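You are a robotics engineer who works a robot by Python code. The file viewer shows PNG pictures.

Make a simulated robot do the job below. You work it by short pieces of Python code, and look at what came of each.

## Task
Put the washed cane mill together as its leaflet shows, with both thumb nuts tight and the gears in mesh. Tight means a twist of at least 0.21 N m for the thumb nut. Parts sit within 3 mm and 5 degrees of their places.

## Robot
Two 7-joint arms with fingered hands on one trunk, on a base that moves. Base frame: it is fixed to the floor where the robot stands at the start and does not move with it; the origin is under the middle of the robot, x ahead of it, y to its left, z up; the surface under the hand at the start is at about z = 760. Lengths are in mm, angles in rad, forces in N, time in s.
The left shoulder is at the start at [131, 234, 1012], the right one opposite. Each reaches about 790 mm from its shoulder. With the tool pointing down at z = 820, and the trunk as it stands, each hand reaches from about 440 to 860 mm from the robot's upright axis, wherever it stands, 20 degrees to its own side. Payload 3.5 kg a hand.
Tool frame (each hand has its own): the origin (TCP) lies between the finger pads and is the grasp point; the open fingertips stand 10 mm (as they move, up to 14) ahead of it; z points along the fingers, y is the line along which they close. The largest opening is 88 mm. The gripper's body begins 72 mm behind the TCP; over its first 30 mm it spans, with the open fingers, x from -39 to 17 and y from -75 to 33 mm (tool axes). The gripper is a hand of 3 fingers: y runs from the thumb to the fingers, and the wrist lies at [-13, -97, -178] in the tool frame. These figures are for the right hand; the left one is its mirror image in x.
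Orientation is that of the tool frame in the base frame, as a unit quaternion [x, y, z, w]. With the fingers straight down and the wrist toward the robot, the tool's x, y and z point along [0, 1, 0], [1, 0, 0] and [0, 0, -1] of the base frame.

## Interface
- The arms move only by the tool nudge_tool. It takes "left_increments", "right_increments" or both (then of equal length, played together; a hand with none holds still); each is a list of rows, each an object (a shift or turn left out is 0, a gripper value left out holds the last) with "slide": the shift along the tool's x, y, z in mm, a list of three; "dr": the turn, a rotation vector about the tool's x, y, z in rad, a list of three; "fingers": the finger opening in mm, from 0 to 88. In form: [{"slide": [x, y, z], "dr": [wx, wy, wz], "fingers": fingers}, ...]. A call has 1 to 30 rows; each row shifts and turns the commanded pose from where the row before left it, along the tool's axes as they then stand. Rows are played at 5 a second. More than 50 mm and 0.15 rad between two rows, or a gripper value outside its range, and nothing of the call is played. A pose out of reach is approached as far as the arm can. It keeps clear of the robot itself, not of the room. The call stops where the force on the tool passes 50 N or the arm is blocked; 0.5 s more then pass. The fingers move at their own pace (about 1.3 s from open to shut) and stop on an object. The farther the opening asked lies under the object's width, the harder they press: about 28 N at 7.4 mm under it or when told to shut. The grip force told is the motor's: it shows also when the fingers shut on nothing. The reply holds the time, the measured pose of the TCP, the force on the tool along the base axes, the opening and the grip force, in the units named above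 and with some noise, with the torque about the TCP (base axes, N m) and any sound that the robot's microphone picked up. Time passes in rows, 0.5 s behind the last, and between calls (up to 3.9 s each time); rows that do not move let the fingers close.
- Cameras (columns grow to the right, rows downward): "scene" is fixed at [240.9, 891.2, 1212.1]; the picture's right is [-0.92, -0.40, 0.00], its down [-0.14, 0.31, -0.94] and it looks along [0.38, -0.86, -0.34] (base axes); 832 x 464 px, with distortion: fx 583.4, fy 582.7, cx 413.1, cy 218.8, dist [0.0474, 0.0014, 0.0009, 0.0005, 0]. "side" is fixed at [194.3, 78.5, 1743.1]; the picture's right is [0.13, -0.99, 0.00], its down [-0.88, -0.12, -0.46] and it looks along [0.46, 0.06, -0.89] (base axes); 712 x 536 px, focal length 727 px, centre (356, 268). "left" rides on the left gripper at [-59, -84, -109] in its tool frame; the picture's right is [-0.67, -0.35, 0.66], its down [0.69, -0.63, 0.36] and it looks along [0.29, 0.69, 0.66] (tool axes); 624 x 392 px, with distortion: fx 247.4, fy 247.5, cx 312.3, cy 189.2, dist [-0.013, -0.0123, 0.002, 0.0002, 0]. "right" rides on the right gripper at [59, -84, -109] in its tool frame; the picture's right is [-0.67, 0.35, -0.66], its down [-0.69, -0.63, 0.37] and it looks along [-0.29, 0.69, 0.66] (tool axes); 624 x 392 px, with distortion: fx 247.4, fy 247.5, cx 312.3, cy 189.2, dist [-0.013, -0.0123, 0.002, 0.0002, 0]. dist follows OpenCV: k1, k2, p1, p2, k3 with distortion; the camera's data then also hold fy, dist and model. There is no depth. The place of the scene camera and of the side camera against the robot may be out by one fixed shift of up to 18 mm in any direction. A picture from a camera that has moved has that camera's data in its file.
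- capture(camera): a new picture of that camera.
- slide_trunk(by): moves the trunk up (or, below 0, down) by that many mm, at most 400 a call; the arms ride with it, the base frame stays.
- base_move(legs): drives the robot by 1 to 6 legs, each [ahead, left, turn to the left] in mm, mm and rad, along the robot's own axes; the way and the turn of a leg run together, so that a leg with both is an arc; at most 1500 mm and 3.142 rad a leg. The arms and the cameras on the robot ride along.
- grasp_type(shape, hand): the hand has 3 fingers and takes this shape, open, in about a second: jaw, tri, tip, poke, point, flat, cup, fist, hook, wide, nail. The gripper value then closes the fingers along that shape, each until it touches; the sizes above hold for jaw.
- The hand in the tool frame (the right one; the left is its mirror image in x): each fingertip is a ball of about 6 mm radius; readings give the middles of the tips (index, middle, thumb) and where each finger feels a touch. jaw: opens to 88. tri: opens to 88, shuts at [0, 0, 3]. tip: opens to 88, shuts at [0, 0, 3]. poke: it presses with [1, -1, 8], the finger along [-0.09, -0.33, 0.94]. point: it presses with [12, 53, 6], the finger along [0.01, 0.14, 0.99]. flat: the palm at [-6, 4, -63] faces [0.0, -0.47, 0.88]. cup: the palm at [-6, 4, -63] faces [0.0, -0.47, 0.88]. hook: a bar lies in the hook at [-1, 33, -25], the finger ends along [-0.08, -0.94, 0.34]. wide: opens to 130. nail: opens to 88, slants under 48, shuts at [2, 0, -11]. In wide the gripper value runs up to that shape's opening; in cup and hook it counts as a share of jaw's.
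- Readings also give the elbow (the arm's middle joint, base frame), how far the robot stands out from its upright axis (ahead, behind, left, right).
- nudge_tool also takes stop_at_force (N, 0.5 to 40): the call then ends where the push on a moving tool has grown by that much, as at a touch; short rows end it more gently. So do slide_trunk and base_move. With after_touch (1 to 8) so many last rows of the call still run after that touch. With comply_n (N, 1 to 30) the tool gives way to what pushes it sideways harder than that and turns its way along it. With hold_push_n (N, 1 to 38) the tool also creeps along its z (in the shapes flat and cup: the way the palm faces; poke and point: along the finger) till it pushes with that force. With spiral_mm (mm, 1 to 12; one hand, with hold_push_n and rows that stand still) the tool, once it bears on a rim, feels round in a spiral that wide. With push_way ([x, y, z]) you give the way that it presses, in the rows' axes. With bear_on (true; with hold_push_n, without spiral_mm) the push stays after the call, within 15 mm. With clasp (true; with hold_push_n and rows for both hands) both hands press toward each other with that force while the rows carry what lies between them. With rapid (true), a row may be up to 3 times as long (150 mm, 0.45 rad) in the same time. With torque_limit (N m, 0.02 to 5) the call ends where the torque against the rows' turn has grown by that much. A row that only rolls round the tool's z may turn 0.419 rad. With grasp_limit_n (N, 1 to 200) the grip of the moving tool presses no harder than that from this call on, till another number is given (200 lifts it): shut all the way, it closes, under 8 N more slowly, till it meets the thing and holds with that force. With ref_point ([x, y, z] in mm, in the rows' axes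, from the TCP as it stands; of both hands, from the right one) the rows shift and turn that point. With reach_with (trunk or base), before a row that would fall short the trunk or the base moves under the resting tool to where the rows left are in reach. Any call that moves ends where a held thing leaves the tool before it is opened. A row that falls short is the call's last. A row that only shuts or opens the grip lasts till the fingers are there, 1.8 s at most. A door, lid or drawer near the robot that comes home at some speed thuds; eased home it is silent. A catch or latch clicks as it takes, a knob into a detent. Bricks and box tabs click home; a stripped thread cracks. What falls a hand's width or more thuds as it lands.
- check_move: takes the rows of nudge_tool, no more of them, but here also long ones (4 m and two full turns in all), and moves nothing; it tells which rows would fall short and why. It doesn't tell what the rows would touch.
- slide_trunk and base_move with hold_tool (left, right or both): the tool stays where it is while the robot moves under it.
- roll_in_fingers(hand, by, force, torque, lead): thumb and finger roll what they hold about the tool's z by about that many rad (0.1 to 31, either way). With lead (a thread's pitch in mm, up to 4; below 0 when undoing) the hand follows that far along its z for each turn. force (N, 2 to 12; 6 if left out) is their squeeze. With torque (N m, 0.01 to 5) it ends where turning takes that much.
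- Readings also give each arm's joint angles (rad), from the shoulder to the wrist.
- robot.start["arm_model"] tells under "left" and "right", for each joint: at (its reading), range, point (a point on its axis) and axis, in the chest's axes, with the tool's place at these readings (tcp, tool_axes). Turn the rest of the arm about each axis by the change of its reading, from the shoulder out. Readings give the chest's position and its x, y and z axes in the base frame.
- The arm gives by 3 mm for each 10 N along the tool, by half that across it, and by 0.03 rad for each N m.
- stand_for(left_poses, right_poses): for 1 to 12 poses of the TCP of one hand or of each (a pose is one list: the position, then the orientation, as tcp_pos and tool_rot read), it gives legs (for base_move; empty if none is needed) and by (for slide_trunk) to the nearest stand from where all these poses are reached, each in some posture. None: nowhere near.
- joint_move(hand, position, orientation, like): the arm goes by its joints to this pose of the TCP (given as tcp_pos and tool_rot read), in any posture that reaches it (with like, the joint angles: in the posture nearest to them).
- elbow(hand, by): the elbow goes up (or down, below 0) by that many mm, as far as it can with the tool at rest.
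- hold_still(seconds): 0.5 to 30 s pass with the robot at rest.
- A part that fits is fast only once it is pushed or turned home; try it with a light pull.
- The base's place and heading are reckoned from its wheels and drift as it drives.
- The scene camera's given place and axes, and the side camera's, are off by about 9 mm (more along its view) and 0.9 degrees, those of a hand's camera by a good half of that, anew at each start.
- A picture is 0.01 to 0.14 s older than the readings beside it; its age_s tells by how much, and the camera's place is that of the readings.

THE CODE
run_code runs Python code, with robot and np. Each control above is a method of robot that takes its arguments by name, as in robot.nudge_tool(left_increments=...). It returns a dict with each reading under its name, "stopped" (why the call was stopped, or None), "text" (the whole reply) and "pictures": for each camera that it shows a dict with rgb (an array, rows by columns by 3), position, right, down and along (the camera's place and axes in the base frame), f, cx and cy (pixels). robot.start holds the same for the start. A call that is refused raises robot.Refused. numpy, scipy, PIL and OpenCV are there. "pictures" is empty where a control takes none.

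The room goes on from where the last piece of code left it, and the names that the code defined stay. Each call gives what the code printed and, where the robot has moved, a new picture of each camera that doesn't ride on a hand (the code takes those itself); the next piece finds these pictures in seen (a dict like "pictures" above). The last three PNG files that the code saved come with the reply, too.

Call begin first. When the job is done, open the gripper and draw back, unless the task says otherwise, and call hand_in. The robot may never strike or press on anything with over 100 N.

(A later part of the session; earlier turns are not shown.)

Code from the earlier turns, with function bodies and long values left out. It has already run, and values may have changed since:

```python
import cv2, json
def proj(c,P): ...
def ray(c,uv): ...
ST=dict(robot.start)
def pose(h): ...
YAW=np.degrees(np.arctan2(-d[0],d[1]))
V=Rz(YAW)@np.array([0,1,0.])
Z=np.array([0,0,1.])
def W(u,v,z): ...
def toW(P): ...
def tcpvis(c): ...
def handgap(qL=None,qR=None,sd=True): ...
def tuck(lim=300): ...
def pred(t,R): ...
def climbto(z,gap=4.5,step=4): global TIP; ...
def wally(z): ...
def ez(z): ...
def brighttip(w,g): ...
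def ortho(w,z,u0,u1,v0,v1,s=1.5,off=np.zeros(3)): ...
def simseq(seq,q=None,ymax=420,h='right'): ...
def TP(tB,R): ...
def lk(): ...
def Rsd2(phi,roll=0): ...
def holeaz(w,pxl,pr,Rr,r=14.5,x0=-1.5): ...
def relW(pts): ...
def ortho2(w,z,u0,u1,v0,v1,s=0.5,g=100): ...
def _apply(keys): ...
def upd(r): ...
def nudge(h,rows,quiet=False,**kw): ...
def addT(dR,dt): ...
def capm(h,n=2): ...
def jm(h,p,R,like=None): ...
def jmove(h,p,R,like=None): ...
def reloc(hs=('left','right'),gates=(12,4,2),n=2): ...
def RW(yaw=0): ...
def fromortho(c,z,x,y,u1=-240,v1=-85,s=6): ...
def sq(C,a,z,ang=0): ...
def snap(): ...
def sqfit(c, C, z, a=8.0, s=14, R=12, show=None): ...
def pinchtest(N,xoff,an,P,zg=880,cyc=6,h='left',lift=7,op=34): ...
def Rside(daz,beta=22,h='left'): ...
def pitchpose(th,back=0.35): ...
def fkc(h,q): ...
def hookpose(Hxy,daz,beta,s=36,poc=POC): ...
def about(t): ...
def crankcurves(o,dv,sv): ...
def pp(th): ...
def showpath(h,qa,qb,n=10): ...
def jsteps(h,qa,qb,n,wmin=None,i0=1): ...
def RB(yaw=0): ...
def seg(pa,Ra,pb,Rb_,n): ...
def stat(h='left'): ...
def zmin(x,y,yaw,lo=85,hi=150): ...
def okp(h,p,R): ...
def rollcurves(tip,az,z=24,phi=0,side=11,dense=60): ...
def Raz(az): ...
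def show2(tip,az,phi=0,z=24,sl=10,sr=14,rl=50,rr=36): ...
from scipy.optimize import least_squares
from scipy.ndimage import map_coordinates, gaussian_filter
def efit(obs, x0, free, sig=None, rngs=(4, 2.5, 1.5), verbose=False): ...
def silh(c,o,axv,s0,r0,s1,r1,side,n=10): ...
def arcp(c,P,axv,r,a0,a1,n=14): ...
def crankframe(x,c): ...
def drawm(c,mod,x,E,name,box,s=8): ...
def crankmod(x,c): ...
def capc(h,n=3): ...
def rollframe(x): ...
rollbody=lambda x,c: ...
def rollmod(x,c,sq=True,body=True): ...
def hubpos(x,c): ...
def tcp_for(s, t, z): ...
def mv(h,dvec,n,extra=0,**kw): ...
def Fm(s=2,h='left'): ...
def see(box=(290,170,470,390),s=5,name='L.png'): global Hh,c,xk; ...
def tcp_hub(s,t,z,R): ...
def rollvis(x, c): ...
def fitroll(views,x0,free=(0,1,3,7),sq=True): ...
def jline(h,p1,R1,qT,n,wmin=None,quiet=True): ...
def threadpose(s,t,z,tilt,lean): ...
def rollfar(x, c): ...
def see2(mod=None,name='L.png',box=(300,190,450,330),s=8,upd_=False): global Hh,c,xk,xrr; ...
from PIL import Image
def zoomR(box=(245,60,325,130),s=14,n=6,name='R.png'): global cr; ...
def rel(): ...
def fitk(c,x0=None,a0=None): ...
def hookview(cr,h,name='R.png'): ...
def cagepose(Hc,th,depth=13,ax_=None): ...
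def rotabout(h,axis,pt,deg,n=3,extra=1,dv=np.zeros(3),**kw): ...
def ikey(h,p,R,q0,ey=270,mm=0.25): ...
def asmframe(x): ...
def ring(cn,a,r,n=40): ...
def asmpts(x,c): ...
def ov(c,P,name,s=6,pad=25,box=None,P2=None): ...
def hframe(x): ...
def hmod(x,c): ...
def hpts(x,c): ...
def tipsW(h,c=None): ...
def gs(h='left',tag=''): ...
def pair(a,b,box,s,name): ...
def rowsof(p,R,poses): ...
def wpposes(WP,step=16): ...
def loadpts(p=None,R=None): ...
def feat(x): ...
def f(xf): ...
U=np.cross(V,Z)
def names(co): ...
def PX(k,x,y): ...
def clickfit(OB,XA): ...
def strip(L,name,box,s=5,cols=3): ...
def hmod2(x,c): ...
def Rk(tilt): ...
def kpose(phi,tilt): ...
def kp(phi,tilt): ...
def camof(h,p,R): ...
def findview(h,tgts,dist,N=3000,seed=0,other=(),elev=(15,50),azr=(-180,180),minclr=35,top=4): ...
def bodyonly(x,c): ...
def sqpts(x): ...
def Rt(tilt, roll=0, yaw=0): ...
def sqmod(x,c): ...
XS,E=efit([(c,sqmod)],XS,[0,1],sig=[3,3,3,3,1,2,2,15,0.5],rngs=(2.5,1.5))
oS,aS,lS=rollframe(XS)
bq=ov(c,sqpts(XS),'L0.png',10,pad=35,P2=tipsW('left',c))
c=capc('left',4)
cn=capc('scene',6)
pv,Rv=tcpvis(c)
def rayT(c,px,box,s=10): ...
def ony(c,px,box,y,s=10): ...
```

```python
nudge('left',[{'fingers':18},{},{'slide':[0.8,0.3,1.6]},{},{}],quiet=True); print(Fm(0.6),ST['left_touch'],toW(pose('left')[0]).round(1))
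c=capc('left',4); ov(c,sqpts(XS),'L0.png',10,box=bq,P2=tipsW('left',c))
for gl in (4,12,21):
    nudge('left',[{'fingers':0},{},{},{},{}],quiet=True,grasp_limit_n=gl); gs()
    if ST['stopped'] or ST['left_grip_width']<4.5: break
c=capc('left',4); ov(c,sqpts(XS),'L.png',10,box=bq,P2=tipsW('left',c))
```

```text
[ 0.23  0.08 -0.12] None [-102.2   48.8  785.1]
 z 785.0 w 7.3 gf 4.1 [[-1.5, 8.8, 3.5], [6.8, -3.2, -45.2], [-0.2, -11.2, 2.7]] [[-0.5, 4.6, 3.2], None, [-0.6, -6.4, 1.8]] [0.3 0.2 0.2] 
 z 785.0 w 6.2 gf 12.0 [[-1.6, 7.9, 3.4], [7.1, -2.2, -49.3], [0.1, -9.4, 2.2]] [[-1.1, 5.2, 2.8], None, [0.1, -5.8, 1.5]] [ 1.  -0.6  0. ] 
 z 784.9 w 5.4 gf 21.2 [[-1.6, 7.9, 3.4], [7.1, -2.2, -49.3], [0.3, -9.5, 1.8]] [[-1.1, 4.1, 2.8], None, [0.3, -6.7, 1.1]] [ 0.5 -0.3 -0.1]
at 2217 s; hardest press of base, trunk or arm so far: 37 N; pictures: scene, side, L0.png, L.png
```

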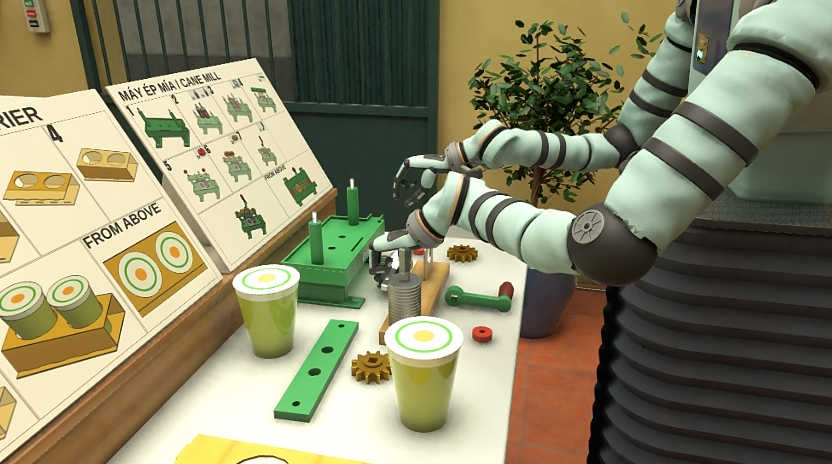

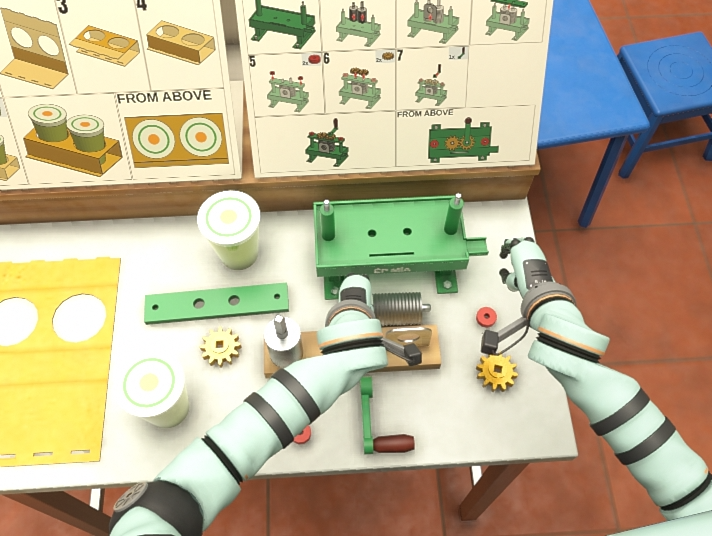

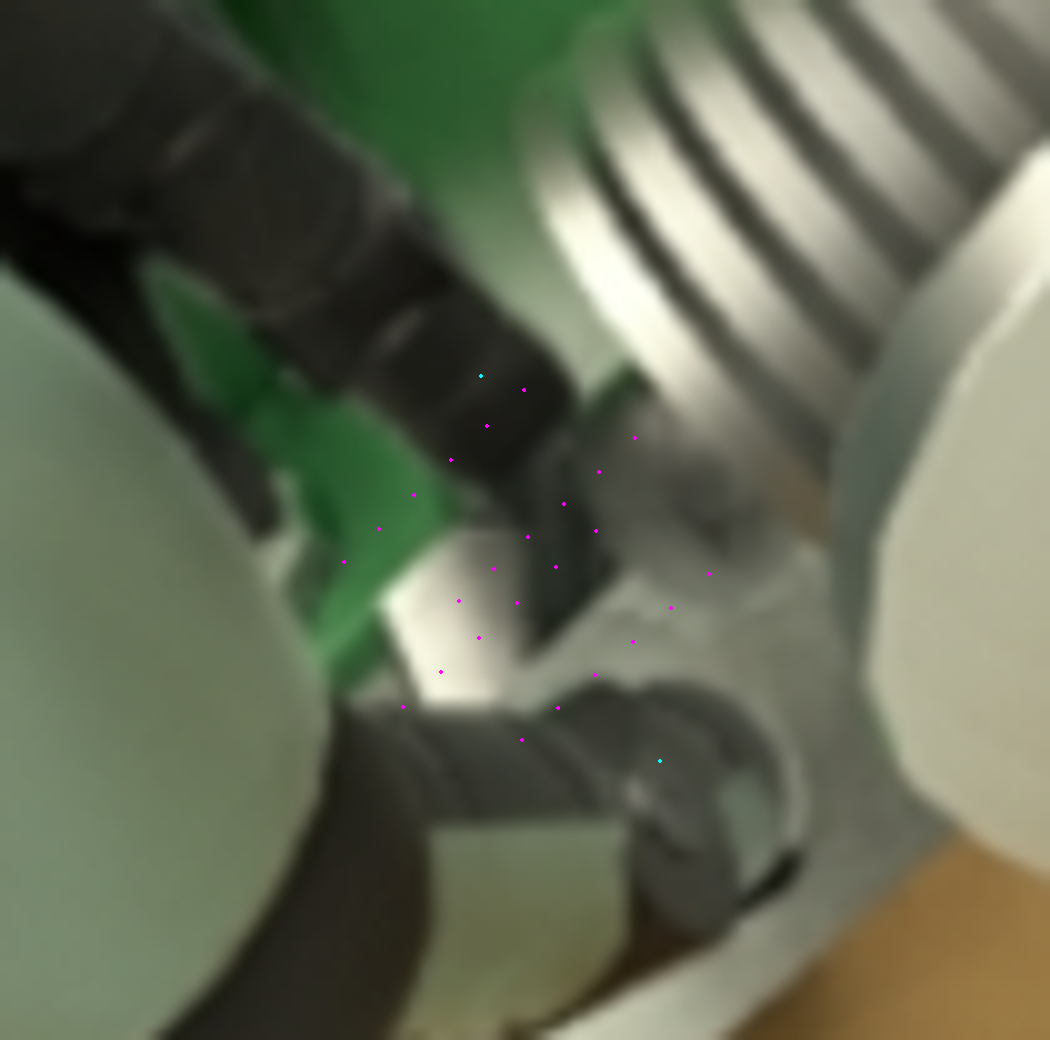

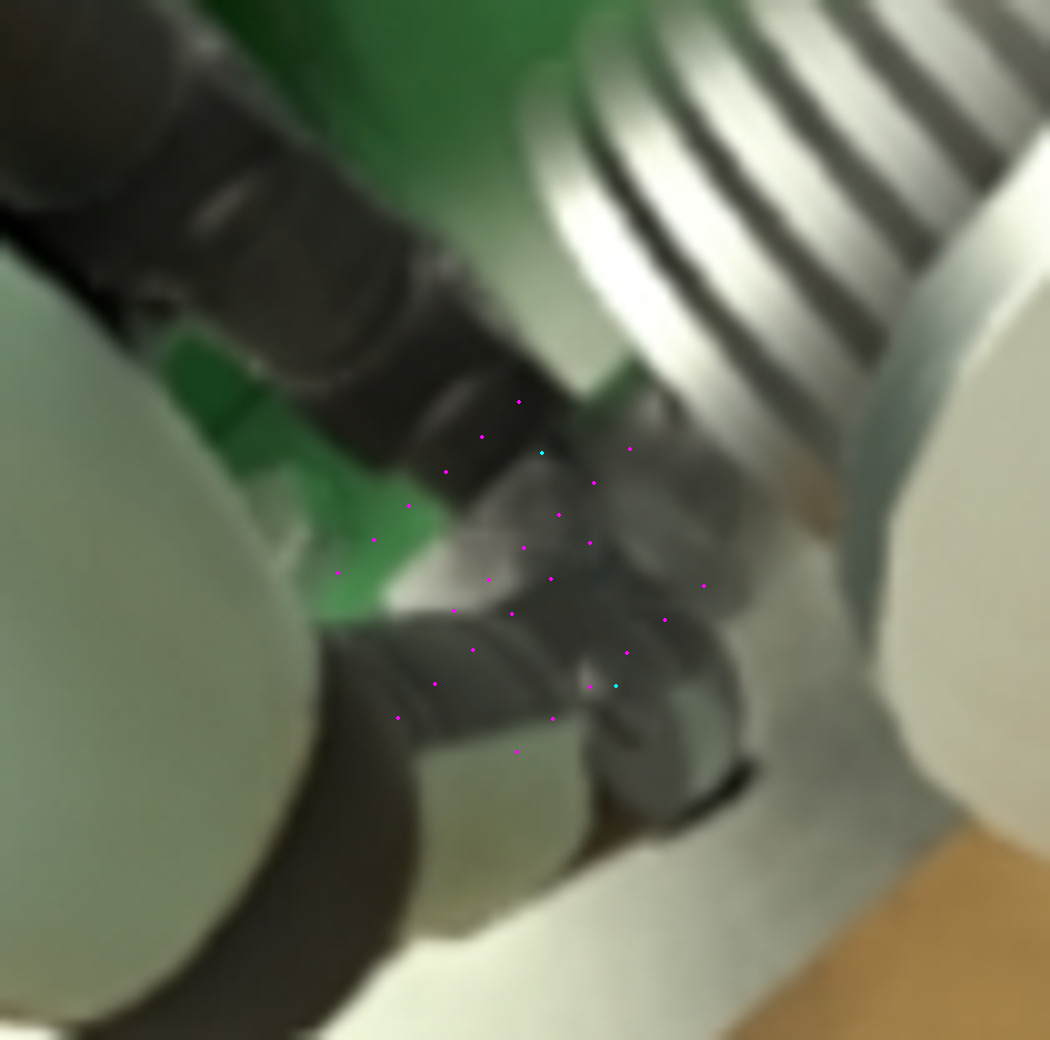

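```python
p0_,R0_=pose('left'); yw=XS[3]-YAW+90; L=[]
def lp(h_): 
    f=min(1,h_/40); return p0_+h_*Z+4*f*U-0.12*h_*V,Rt(9-5*f,0,-1)
hs=[(2,4,6,8,10),(14,18,22,26,30),(35,40,45,50,55)]
for seq in hs:
    rows=rowsof(*pose('left'),[lp(h_) for h_ in seq])+[{},{},{}]
    nudge('left',rows,quiet=True); gs(); L.append(capc('left',1))
    if ST['stopped'] or ST['left_grip_width']<3.5 or ST['left_mean force'][2]>-2.5: break
strip(L,'L.png',(270,150,450,330),3)
cr=capc('right',2); Image.fromarray(cr['rgb'][:,:312]).resize((936,1176),Image.BICUBIC).save('R.png')
```

```text
z 794.9 w 5.3 gf 20.8 [[-1.6, 7.9, 3.4], [7.1, -2.2, -49.3], [0.7, -9.8, 2.6]] [[-0.5, 4.8, 2.7], None, [-0.3, -5.9, 2.2]] [ 0.8 -1.6 -4.2] 
 z 816.9 w 4.8 gf 20.8 [[-1.6, 7.9, 3.4], [7.1, -2.2, -49.3], [0.7, -9.8, 2.6]] [[-0.4, 5.9, 3.5], None, [0.3, -5.8, 1.6]] [ 0.3 -1.3 -4.6] 
 z 839.7 w 4.8 gf 21.1 [[-0.6, 6.7, 3.2], [7.1, -2.2, -49.3], [0.7, -9.8, 2.6]] [[-1.2, 4.5, 3.8], None, [-0.6, -5.4, 2.1]] [ 0.2 -1.  -4.6]
at 2222 s; hardest press of base, trunk or arm so far: 37 N; pictures: scene, side, L.png, R.png
```

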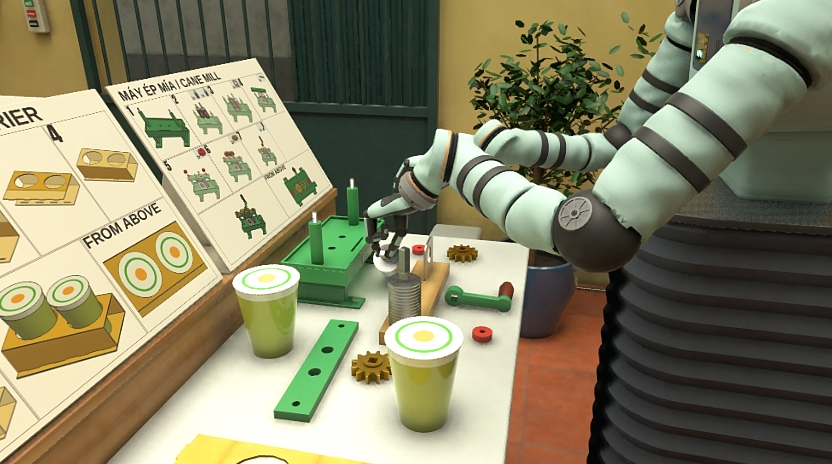

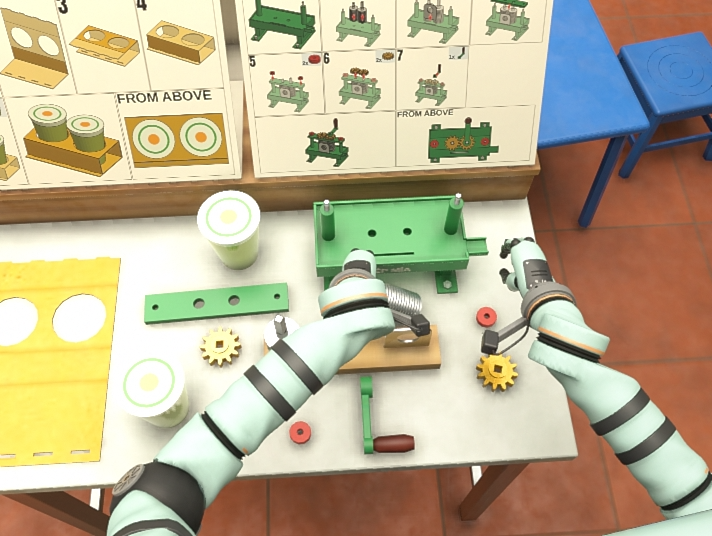

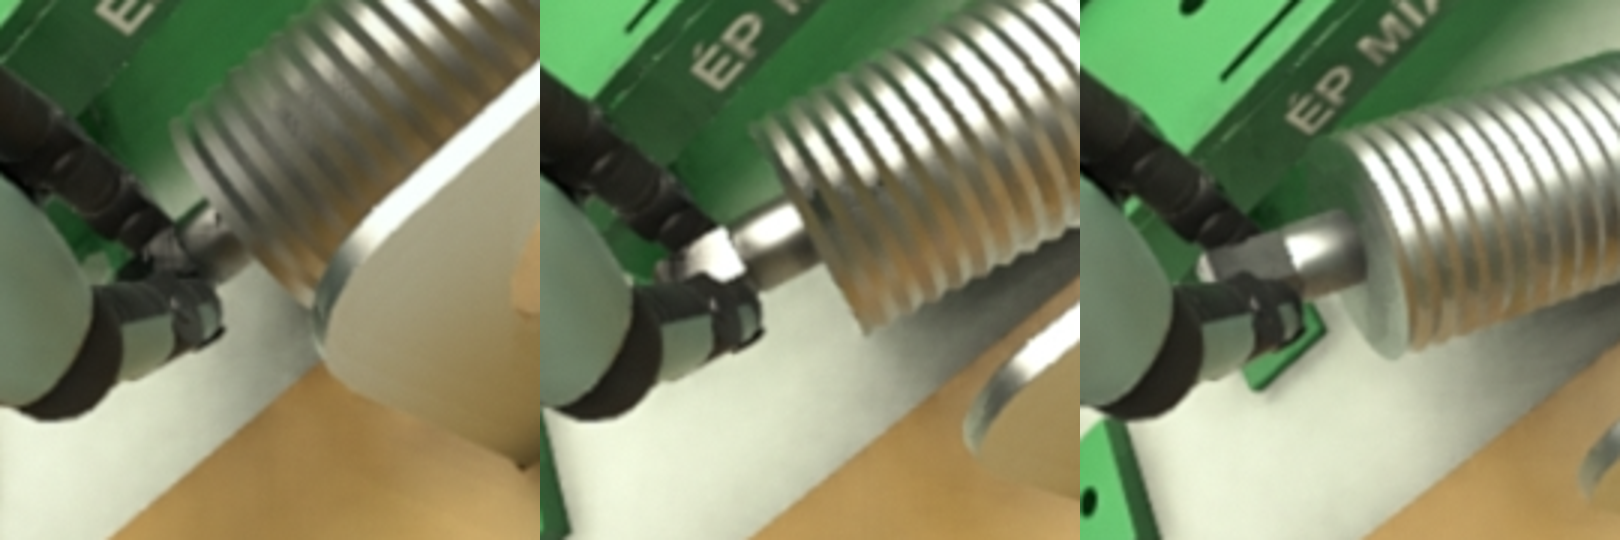

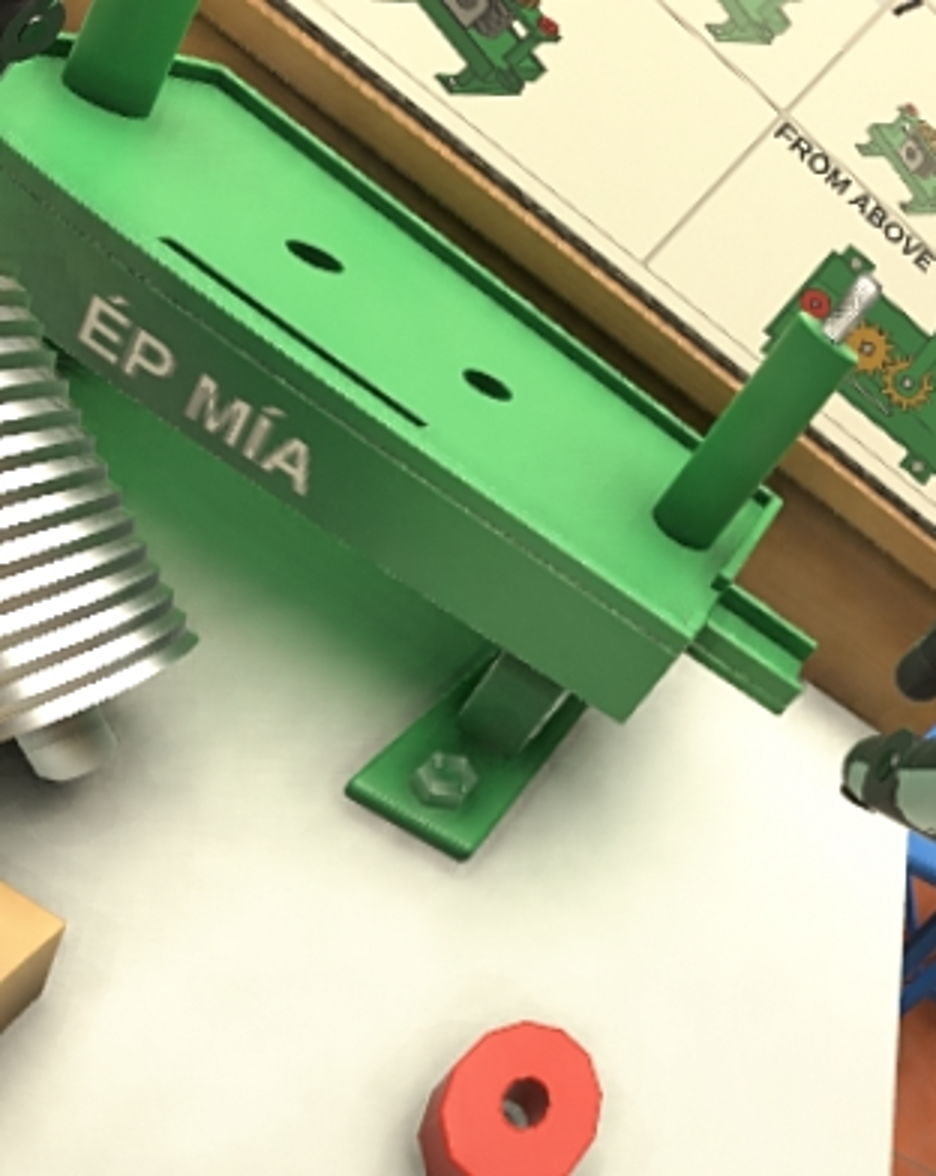

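```python
def vframe(x,c):
    # x: axis point level with the pinch (tool x,y,z), swing about tool y (deg, 0 = along +z, + toward -x), swing toward +y, distance pinch->body top, body length
    p,R=c['tool']; b,g=np.radians(x[3]),np.radians(x[4]); a=R@np.array([-np.sin(b)*np.cos(g)*c['sg'],np.sin(g),np.cos(b)*np.cos(g)]); P=p+R@np.array(x[:3]); return P,a,P+x[5]*a
def vmod(x,c):
    P,a,T=vframe(x,c); im=c['rgb'].astype(float); jl=x[7]
    return [(silh(c,T,a,6,23.7,62,23.7,1,14),im,10),(silh(c,T,a,6,23.7,62,23.7,-1,14),im,10),(arcp(c,T,a,23.5,-75,75,16),im,15),(arcp(c,T+x[6]*a,a,23.5,-65,65,14),im,15),
            (silh(c,T,a,-jl+3,8,-3,8,1,4),im,12),(arcp(c,T-jl*a,a,7.8,-50,50,5),im,20)]
def vfit(c,x0,free=(0,2,3,4,5),rngs=(5,3,2,1.5)):
    c['tool']=tcpvis(c); c['sg']=1 if c['cam']=='left' else -1
    x,E=efit([(c,vmod)],x0,list(free),sig=[3,1,3,10,4,3,1,1],rngs=rngs); return x
def vshow(c,x,name='L.png',s=6): ov(c,np.vstack([m[0] for m in vmod(x,c)]),name,s,pad=25,P2=tipsW(c['cam'],c))
c=capc('left',3); XV=np.array([0,-1.5,3,50,-2,22,69,16.]); XV=vfit(c,XV,(0,3,4,5)); print(XV.round(1)); vshow(c,XV)
```

```text
[ 1.3 -1.5  3.  50.3 -3.4 24.6 69.  16. ]
at 2222 s; hardest press of base, trunk or arm so far: 37 N; pictures: L.png
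```

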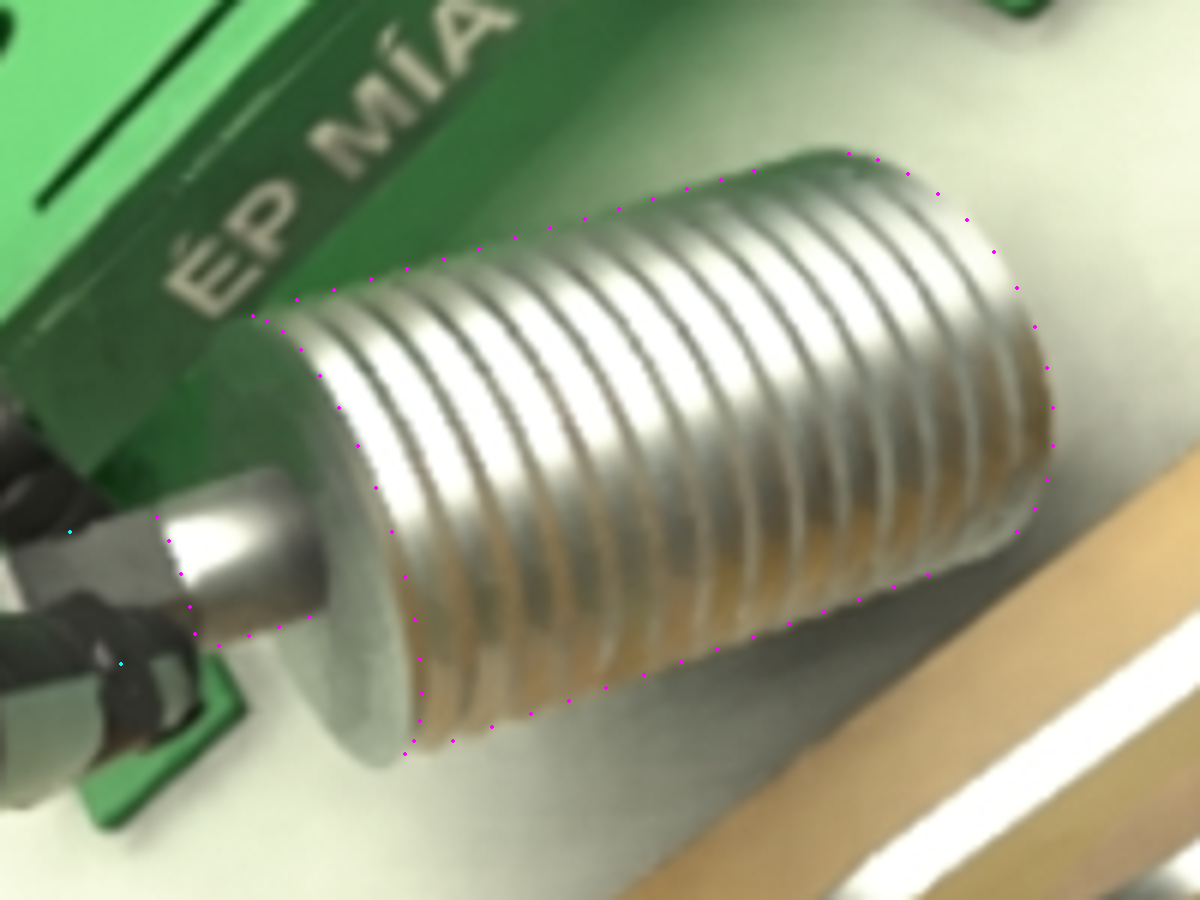

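```python
p,R=pose('left'); Rr=Rt(4,0,-1); z0=p[2]
rows=rowsof(p,R,[(p+(z-z0)*Z,Rr) for z in (844,848,852,855,858,861,863.5)])+[{},{},{}]
nudge('left',rows,quiet=True); gs()
c=capc('left',2); XV[3]=25; XV=vfit(c,XV,(0,3,4,5),rngs=(8,5,3,2,1.5)); print(XV.round(1)); vshow(c,XV,'L0.png',4)
P,a,T=vframe(XV,c); pin=T+84*a; print('pin',toW(pin).round(1),'pinch',toW(P).round(1))
```

```text
z 862.8 w 4.8 gf 21.3 [[-0.6, 6.7, 3.2], [7.1, -2.2, -49.3], [-1.0, -9.5, 2.6]] [[-0.9, 5.5, 2.7], None, [-1.1, -6.3, 2.2]] [-0.1 -0.5 -6.8] 
[ 2.  -1.5  3.  27.1 -3.1 26.  69.  16. ]
pin [-99.3  -4.  760.2] pinch [-98.6  45.7 858.3]
at 2224 s; hardest press of base, trunk or arm so far: 37 N; pictures: scene, side, L0.png
```

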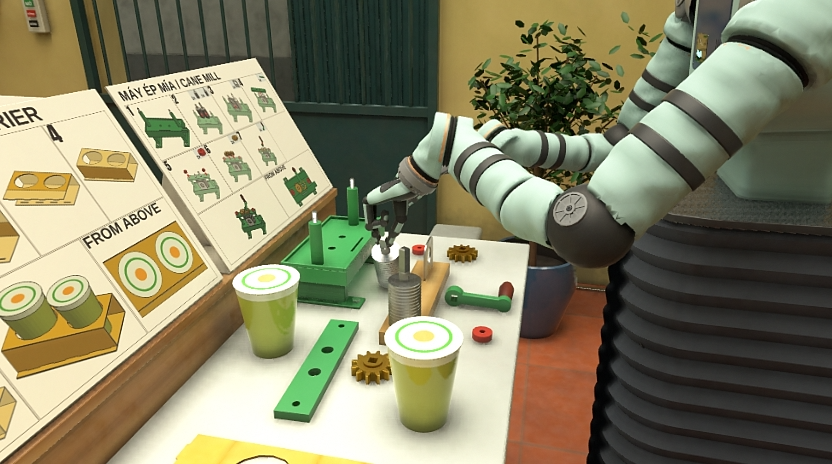

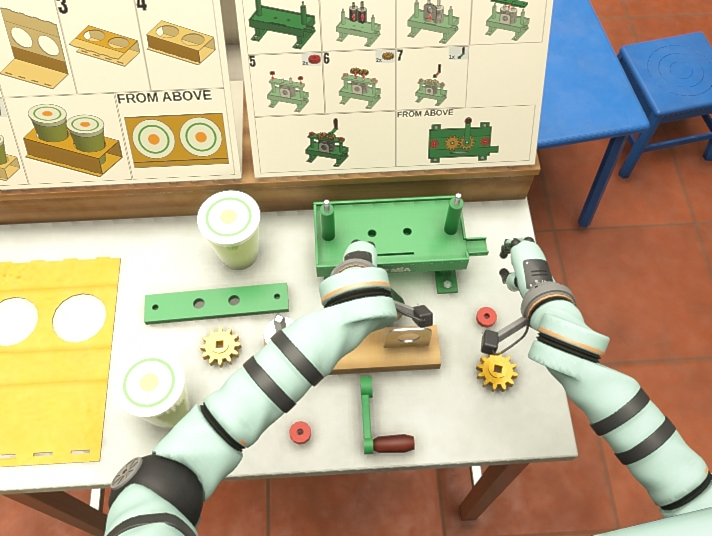

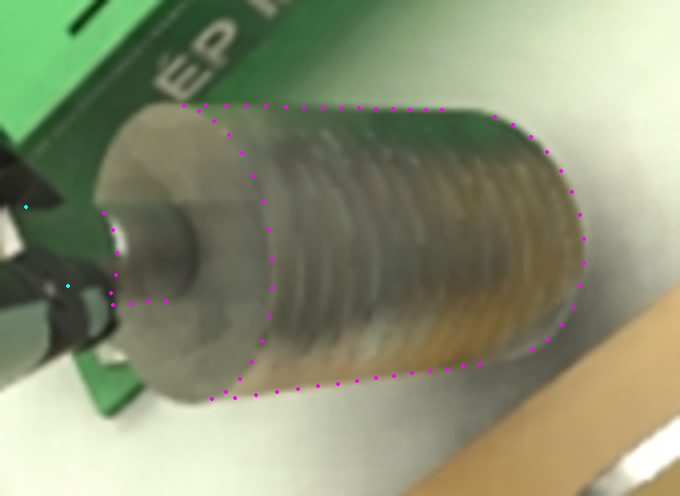

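```python
p,R=pose('left'); piv=W(-99.3,0.5,761); piv[2]=761; d0=p-piv; rad=np.hypot(d0@V,d0[2]); a0=np.arctan2(d0@V,d0[2]); print(rad,np.degrees(a0))
def arcP(an): return piv+(d0@U)*U+(rad-0.6)*(np.sin(an)*V+np.cos(an)*Z)
for seq in (np.linspace(a0,a0/2,6)[1:],np.linspace(a0/2,np.radians(-3),7)[1:]):
    nudge('left',rowsof(*pose('left'),[(arcP(an),Rr) for an in seq])+[{},{},{}],quiet=True); gs()
    if ST['stopped'] or ST['left_grip_width']<3.5: break
print(handgap(sd=False))
c=capc('left',3); XV[3]=0; XV=vfit(c,XV,(0,3,4,5),rngs=(8,5,3,2,1.5)); print(XV.round(1)); vshow(c,XV,'L.png',7)
P,a,T=vframe(XV,c); pin=T+84*a; print('pin',toW(pin).round(1),'pinch',toW(P).round(1))
```

```text
109.66830297466909 21.835796565688206
 z 869.3 w 4.8 gf 21.1 [[-0.6, 6.7, 3.2], [7.1, -2.2, -49.3], [-1.0, -9.5, 2.6]] [[-1.0, 4.6, 2.8], None, [-0.6, -6.4, 1.7]] [-0.3  0.2 -5.1] 
 z 870.3 w 4.9 gf 21.3 [[-0.7, 8.5, 2.9], [7.1, -2.2, -49.3], [0.4, -9.8, 2.3]] [[-2.1, 5.1, 2.8], None, [0.0, -6.3, 2.2]] [0.1 0.1 2.5] 
15.433514186702482
[ 1.5 -1.5  3.   0.2 -4.3 24.5 69.  16. ]
pin [-100.3   -2.2  758.6] pinch [-99.4  -1.7 867. ]
at 2228 s; hardest press of base, trunk or arm so far: 37 N; pictures: scene, side, L.png
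```

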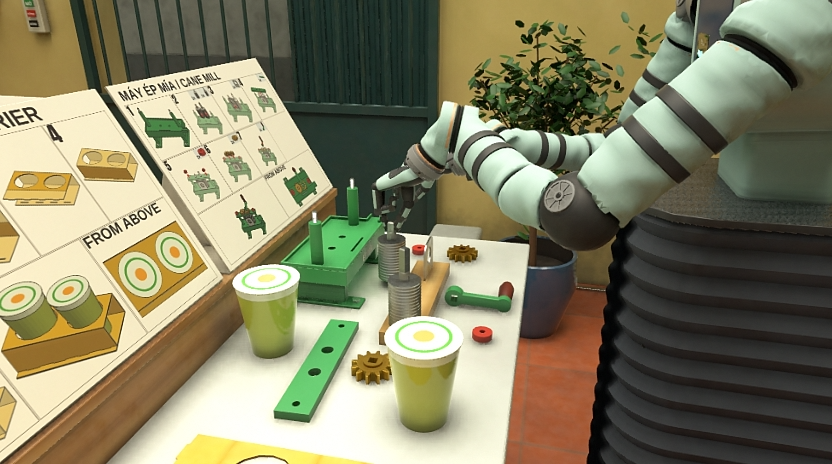

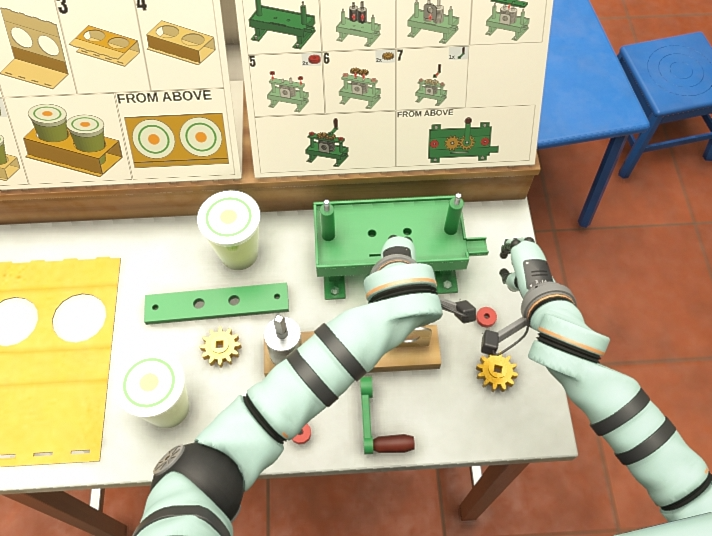

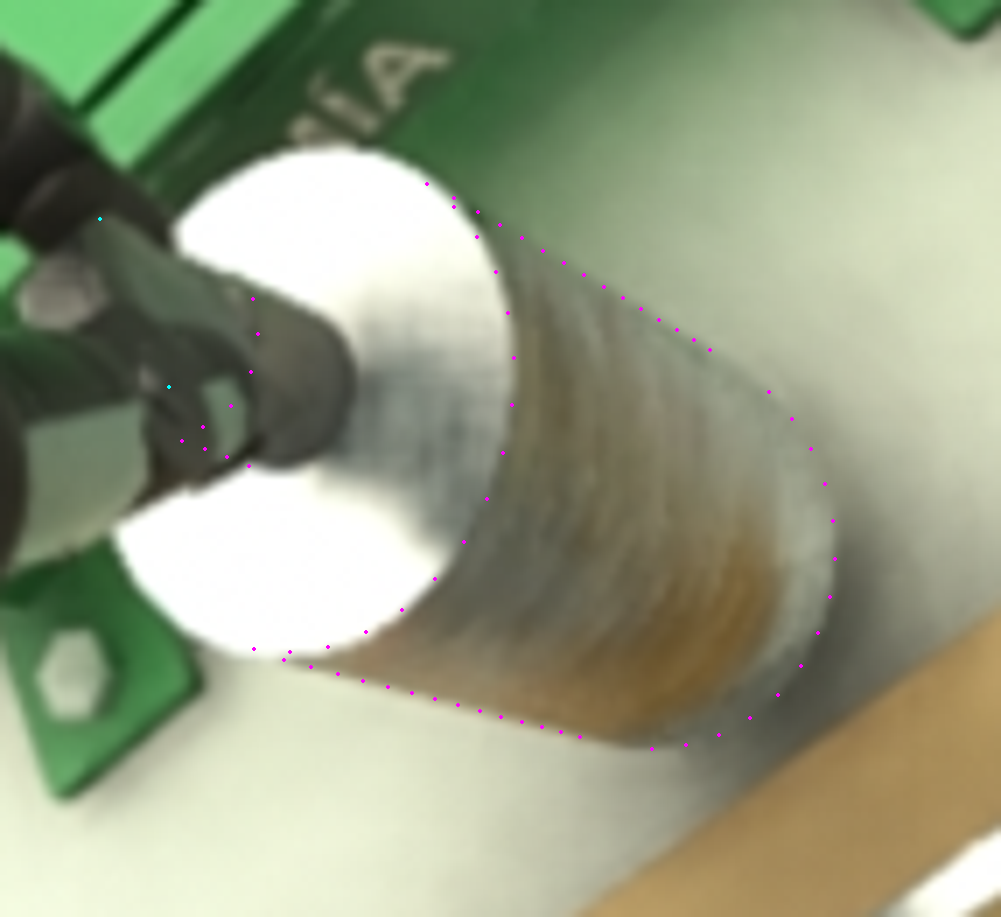

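```python
nudge('left',[{'fingers':0},{},{}],quiet=True,grasp_limit_n=8); gs()
mv('left',-2.6*Z,4,3); gs()
mv('left',0.8*Z,1,1,grasp_limit_n=21); nudge('left',[{'fingers':0},{},{},{}],quiet=True,grasp_limit_n=21); gs()
c=capc('left',2); XV=vfit(c,XV,(0,3,4,5),rngs=(4,2,1.5)); print(XV.round(1))
if ST['left_grip_width']>3.5 and not ST['stopped']:
    mv('left',7*Z,5,3); gs()
    c=capc('left',2); XV=vfit(c,XV,(0,3,4,5),rngs=(4,2,1.5)); print(XV.round(1))
    nudge('left',[{'slide':[0,0,-1.5]},{'slide':[0,0,1.5]}]*12+[{},{},{}],quiet=True); gs()
    c=capc('left',2); XV=vfit(c,XV,(0,3,4,5),rngs=(4,2,1.5)); print(XV.round(1))
P,a,T=vframe(XV,c); pin=T+84*a; print('pin',toW(pin).round(1),'pinch',toW(P).round(1)); vshow(c,XV,'L.png',7)
```

```text
z 870.3 w 5.7 gf 8.1 [[-0.7, 8.5, 2.9], [7.1, -2.2, -49.3], [0.4, -9.8, 2.3]] [[-1.4, 5.1, 2.5], None, [-1.8, -6.4, 3.2]] [0.1 0.2 2.4] 
 z 868.4 w 5.4 gf 8.4 [[-1.9, 8.6, 4.5], [7.1, -2.2, -49.3], [-1.0, -9.7, 2.3]] [[-1.9, 4.3, 4.4], None, [-0.6, -6.4, 2.1]] [-0.2  0.8  5.2] 
 z 868.2 w 4.5 gf 20.9 [[-1.0, 8.3, 4.4], [7.1, -2.2, -49.3], [-0.7, -8.9, 2.4]] [[-1.1, 4.7, 2.6], None, [-1.1, -6.0, 2.0]] [-0.1  0.5  4. ] 
[ 1.3 -1.5  3.  -0.1 -4.4 23.1 69.  16. ]
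 z 872.0 w 4.0 gf 20.5 [[-1.0, 8.3, 4.4], [7.1, -2.2, -49.3], [-2.0, -9.5, 1.3]] [[-1.4, 5.2, 2.3], None, [-2.7, -5.9, 2.0]] [ 0.5 -0.2 -9.8] 
[ 0.8 -1.5  3.   0.8 -4.7 25.5 69.  16. ]
 z 871.7 w 2.8 gf 21.0 [[-1.3, 6.9, 4.7], [7.1, -2.2, -49.3], [0.1, -10.5, 2.4]] [[-0.7, 6.1, 2.7], None, [0.0, -5.8, 2.7]] [ 0.  -0.  -9.7] 
[ 1.7 -1.5  3.   1.3 -4.  26.5 69.  16. ]
pin [-99.2  -6.3 758.1] pinch [-98.9  -3.8 868.6]
at 2239 s; hardest press of base, trunk or arm so far: 37 N; pictures: scene, side, L.png
```

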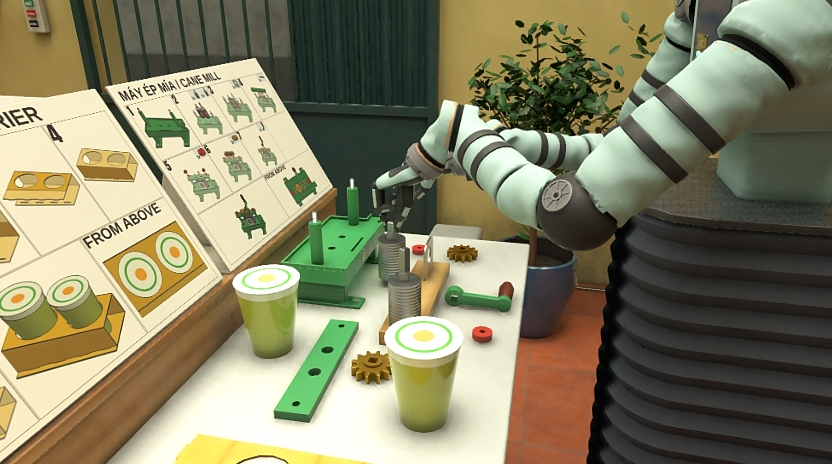

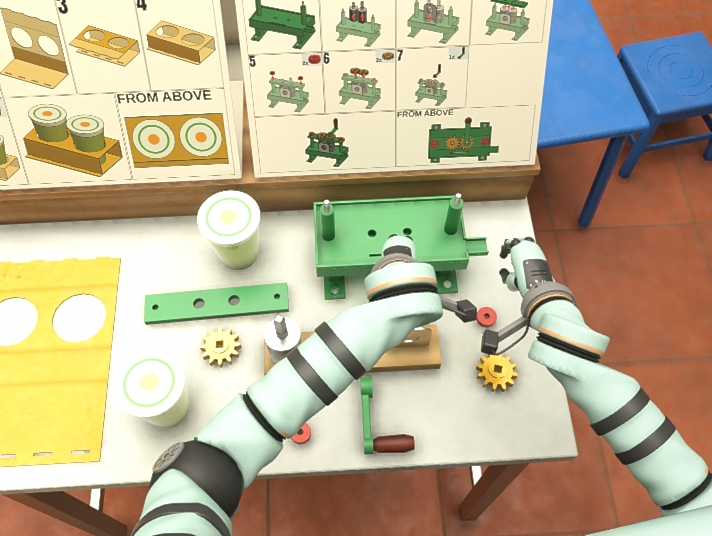

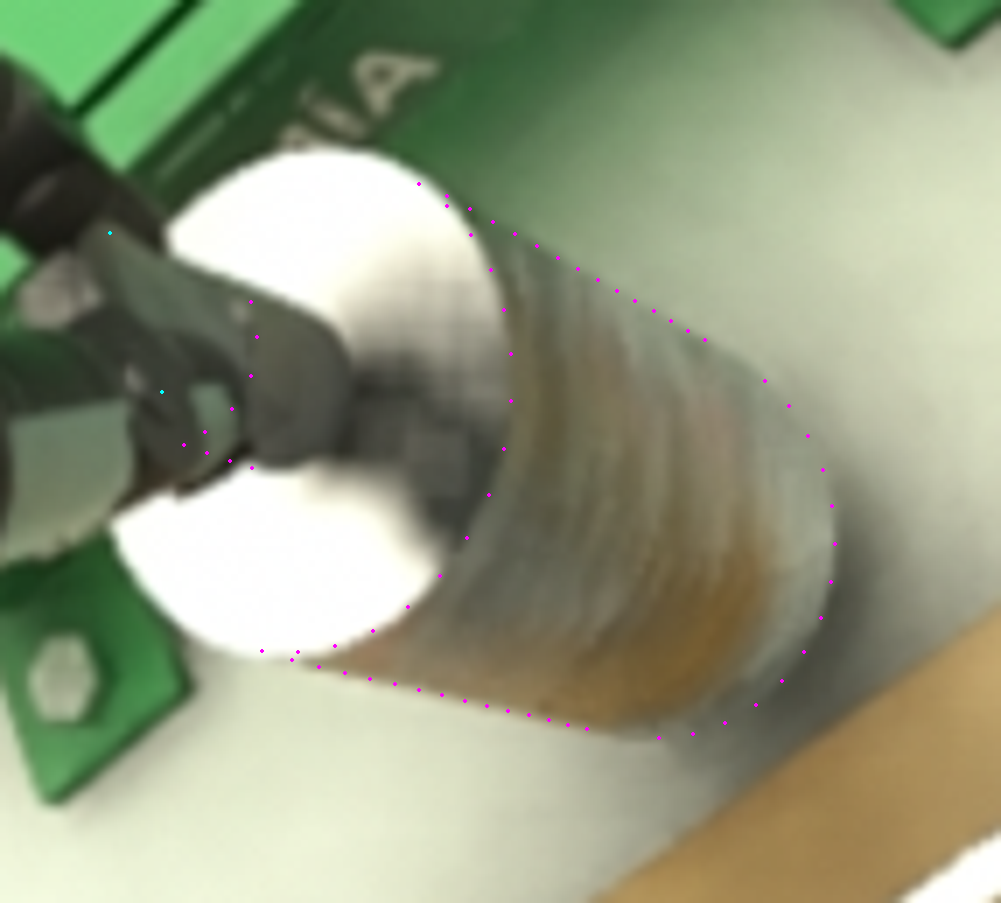

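```python
def shiftpx(a,b,box):
    A=cv2.cvtColor(a['rgb'],cv2.COLOR_RGB2GRAY).astype(np.float32); Bm=cv2.cvtColor(b['rgb'],cv2.COLOR_RGB2GRAY).astype(np.float32)
    f=lambda I:cv2.GaussianBlur(I,(0,0),0.8)-cv2.GaussianBlur(I,(0,0),4)
    A,Bm=f(A),f(Bm); yy,xx=np.mgrid[box[1]:box[3],box[0]:box[2]]; a0=A[yy,xx]
    r=least_squares(lambda d:(d[2]*map_coordinates(Bm,[yy+d[1],xx+d[0]],order=3)-a0).ravel(),[0.01,0.01,1],loss='soft_l1',f_scale=5); return r.x[:2].round(2)
P,a,T=vframe(XV,c); uv=proj(c,np.array([T]))[0]; print(uv); bxT=(int(uv[0]-12),int(uv[1]-42),int(uv[0]+36),int(uv[1]+42))
print('px per mm down',proj(c,np.array([T+a]))[0]-uv)
ca=capc('left',3)
mv('left',2.5*Z,2,3); gs(); cb=capc('left',3); print(shiftpx(ca,cb,bxT))
upd(robot.hold_still(seconds=6)); gs(); cc=capc('left',3); print(shiftpx(cb,cc,bxT))
nudge('left',[{'slide':[0,0,-3]},{'slide':[0,0,-3]},{'slide':[0,0,3]},{'slide':[0,0,3]}]*4+[{},{},{}],quiet=True); gs(); cd=capc('left',3); print(shiftpx(cc,cd,bxT))
strip([ca,cb,cc,cd],'L.png',(305,200,405,300),8,2)
```

```text
[350.56 252.6 ]
px per mm down [0.89 0.35]
 z 874.0 w 2.8 gf 20.7 [[-1.3, 6.9, 4.7], [7.1, -2.2, -49.3], [0.1, -10.5, 2.4]] [[-1.6, 5.4, 3.1], None, [0.1, -6.1, 2.4]] [ 0.   0.2 -9.9] 
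[ 0.18 -0.04]
 z 874.0 w 2.9 gf 20.8 [[-1.3, 6.9, 4.7], [7.1, -2.2, -49.3], [-0.4, -10.1, 2.4]] [[-1.4, 4.5, 2.5], None, [0.2, -5.9, 2.9]] [ 0.   0.  -9.8] 
[-0.01  0.29]
 z 874.5 w 2.9 gf 20.8 [[-1.3, 6.9, 4.7], [7.1, -2.2, -49.3], [-0.7, -10.1, 2.5]] [[-0.6, 4.3, 3.4], None, [-0.9, -5.9, 2.8]] [-0.1  0.  -9.5] 
[ 0.91 -0.12]
at 2250 s; hardest press of base, trunk or arm so far: 37 N; pictures: scene, side, L.png
```

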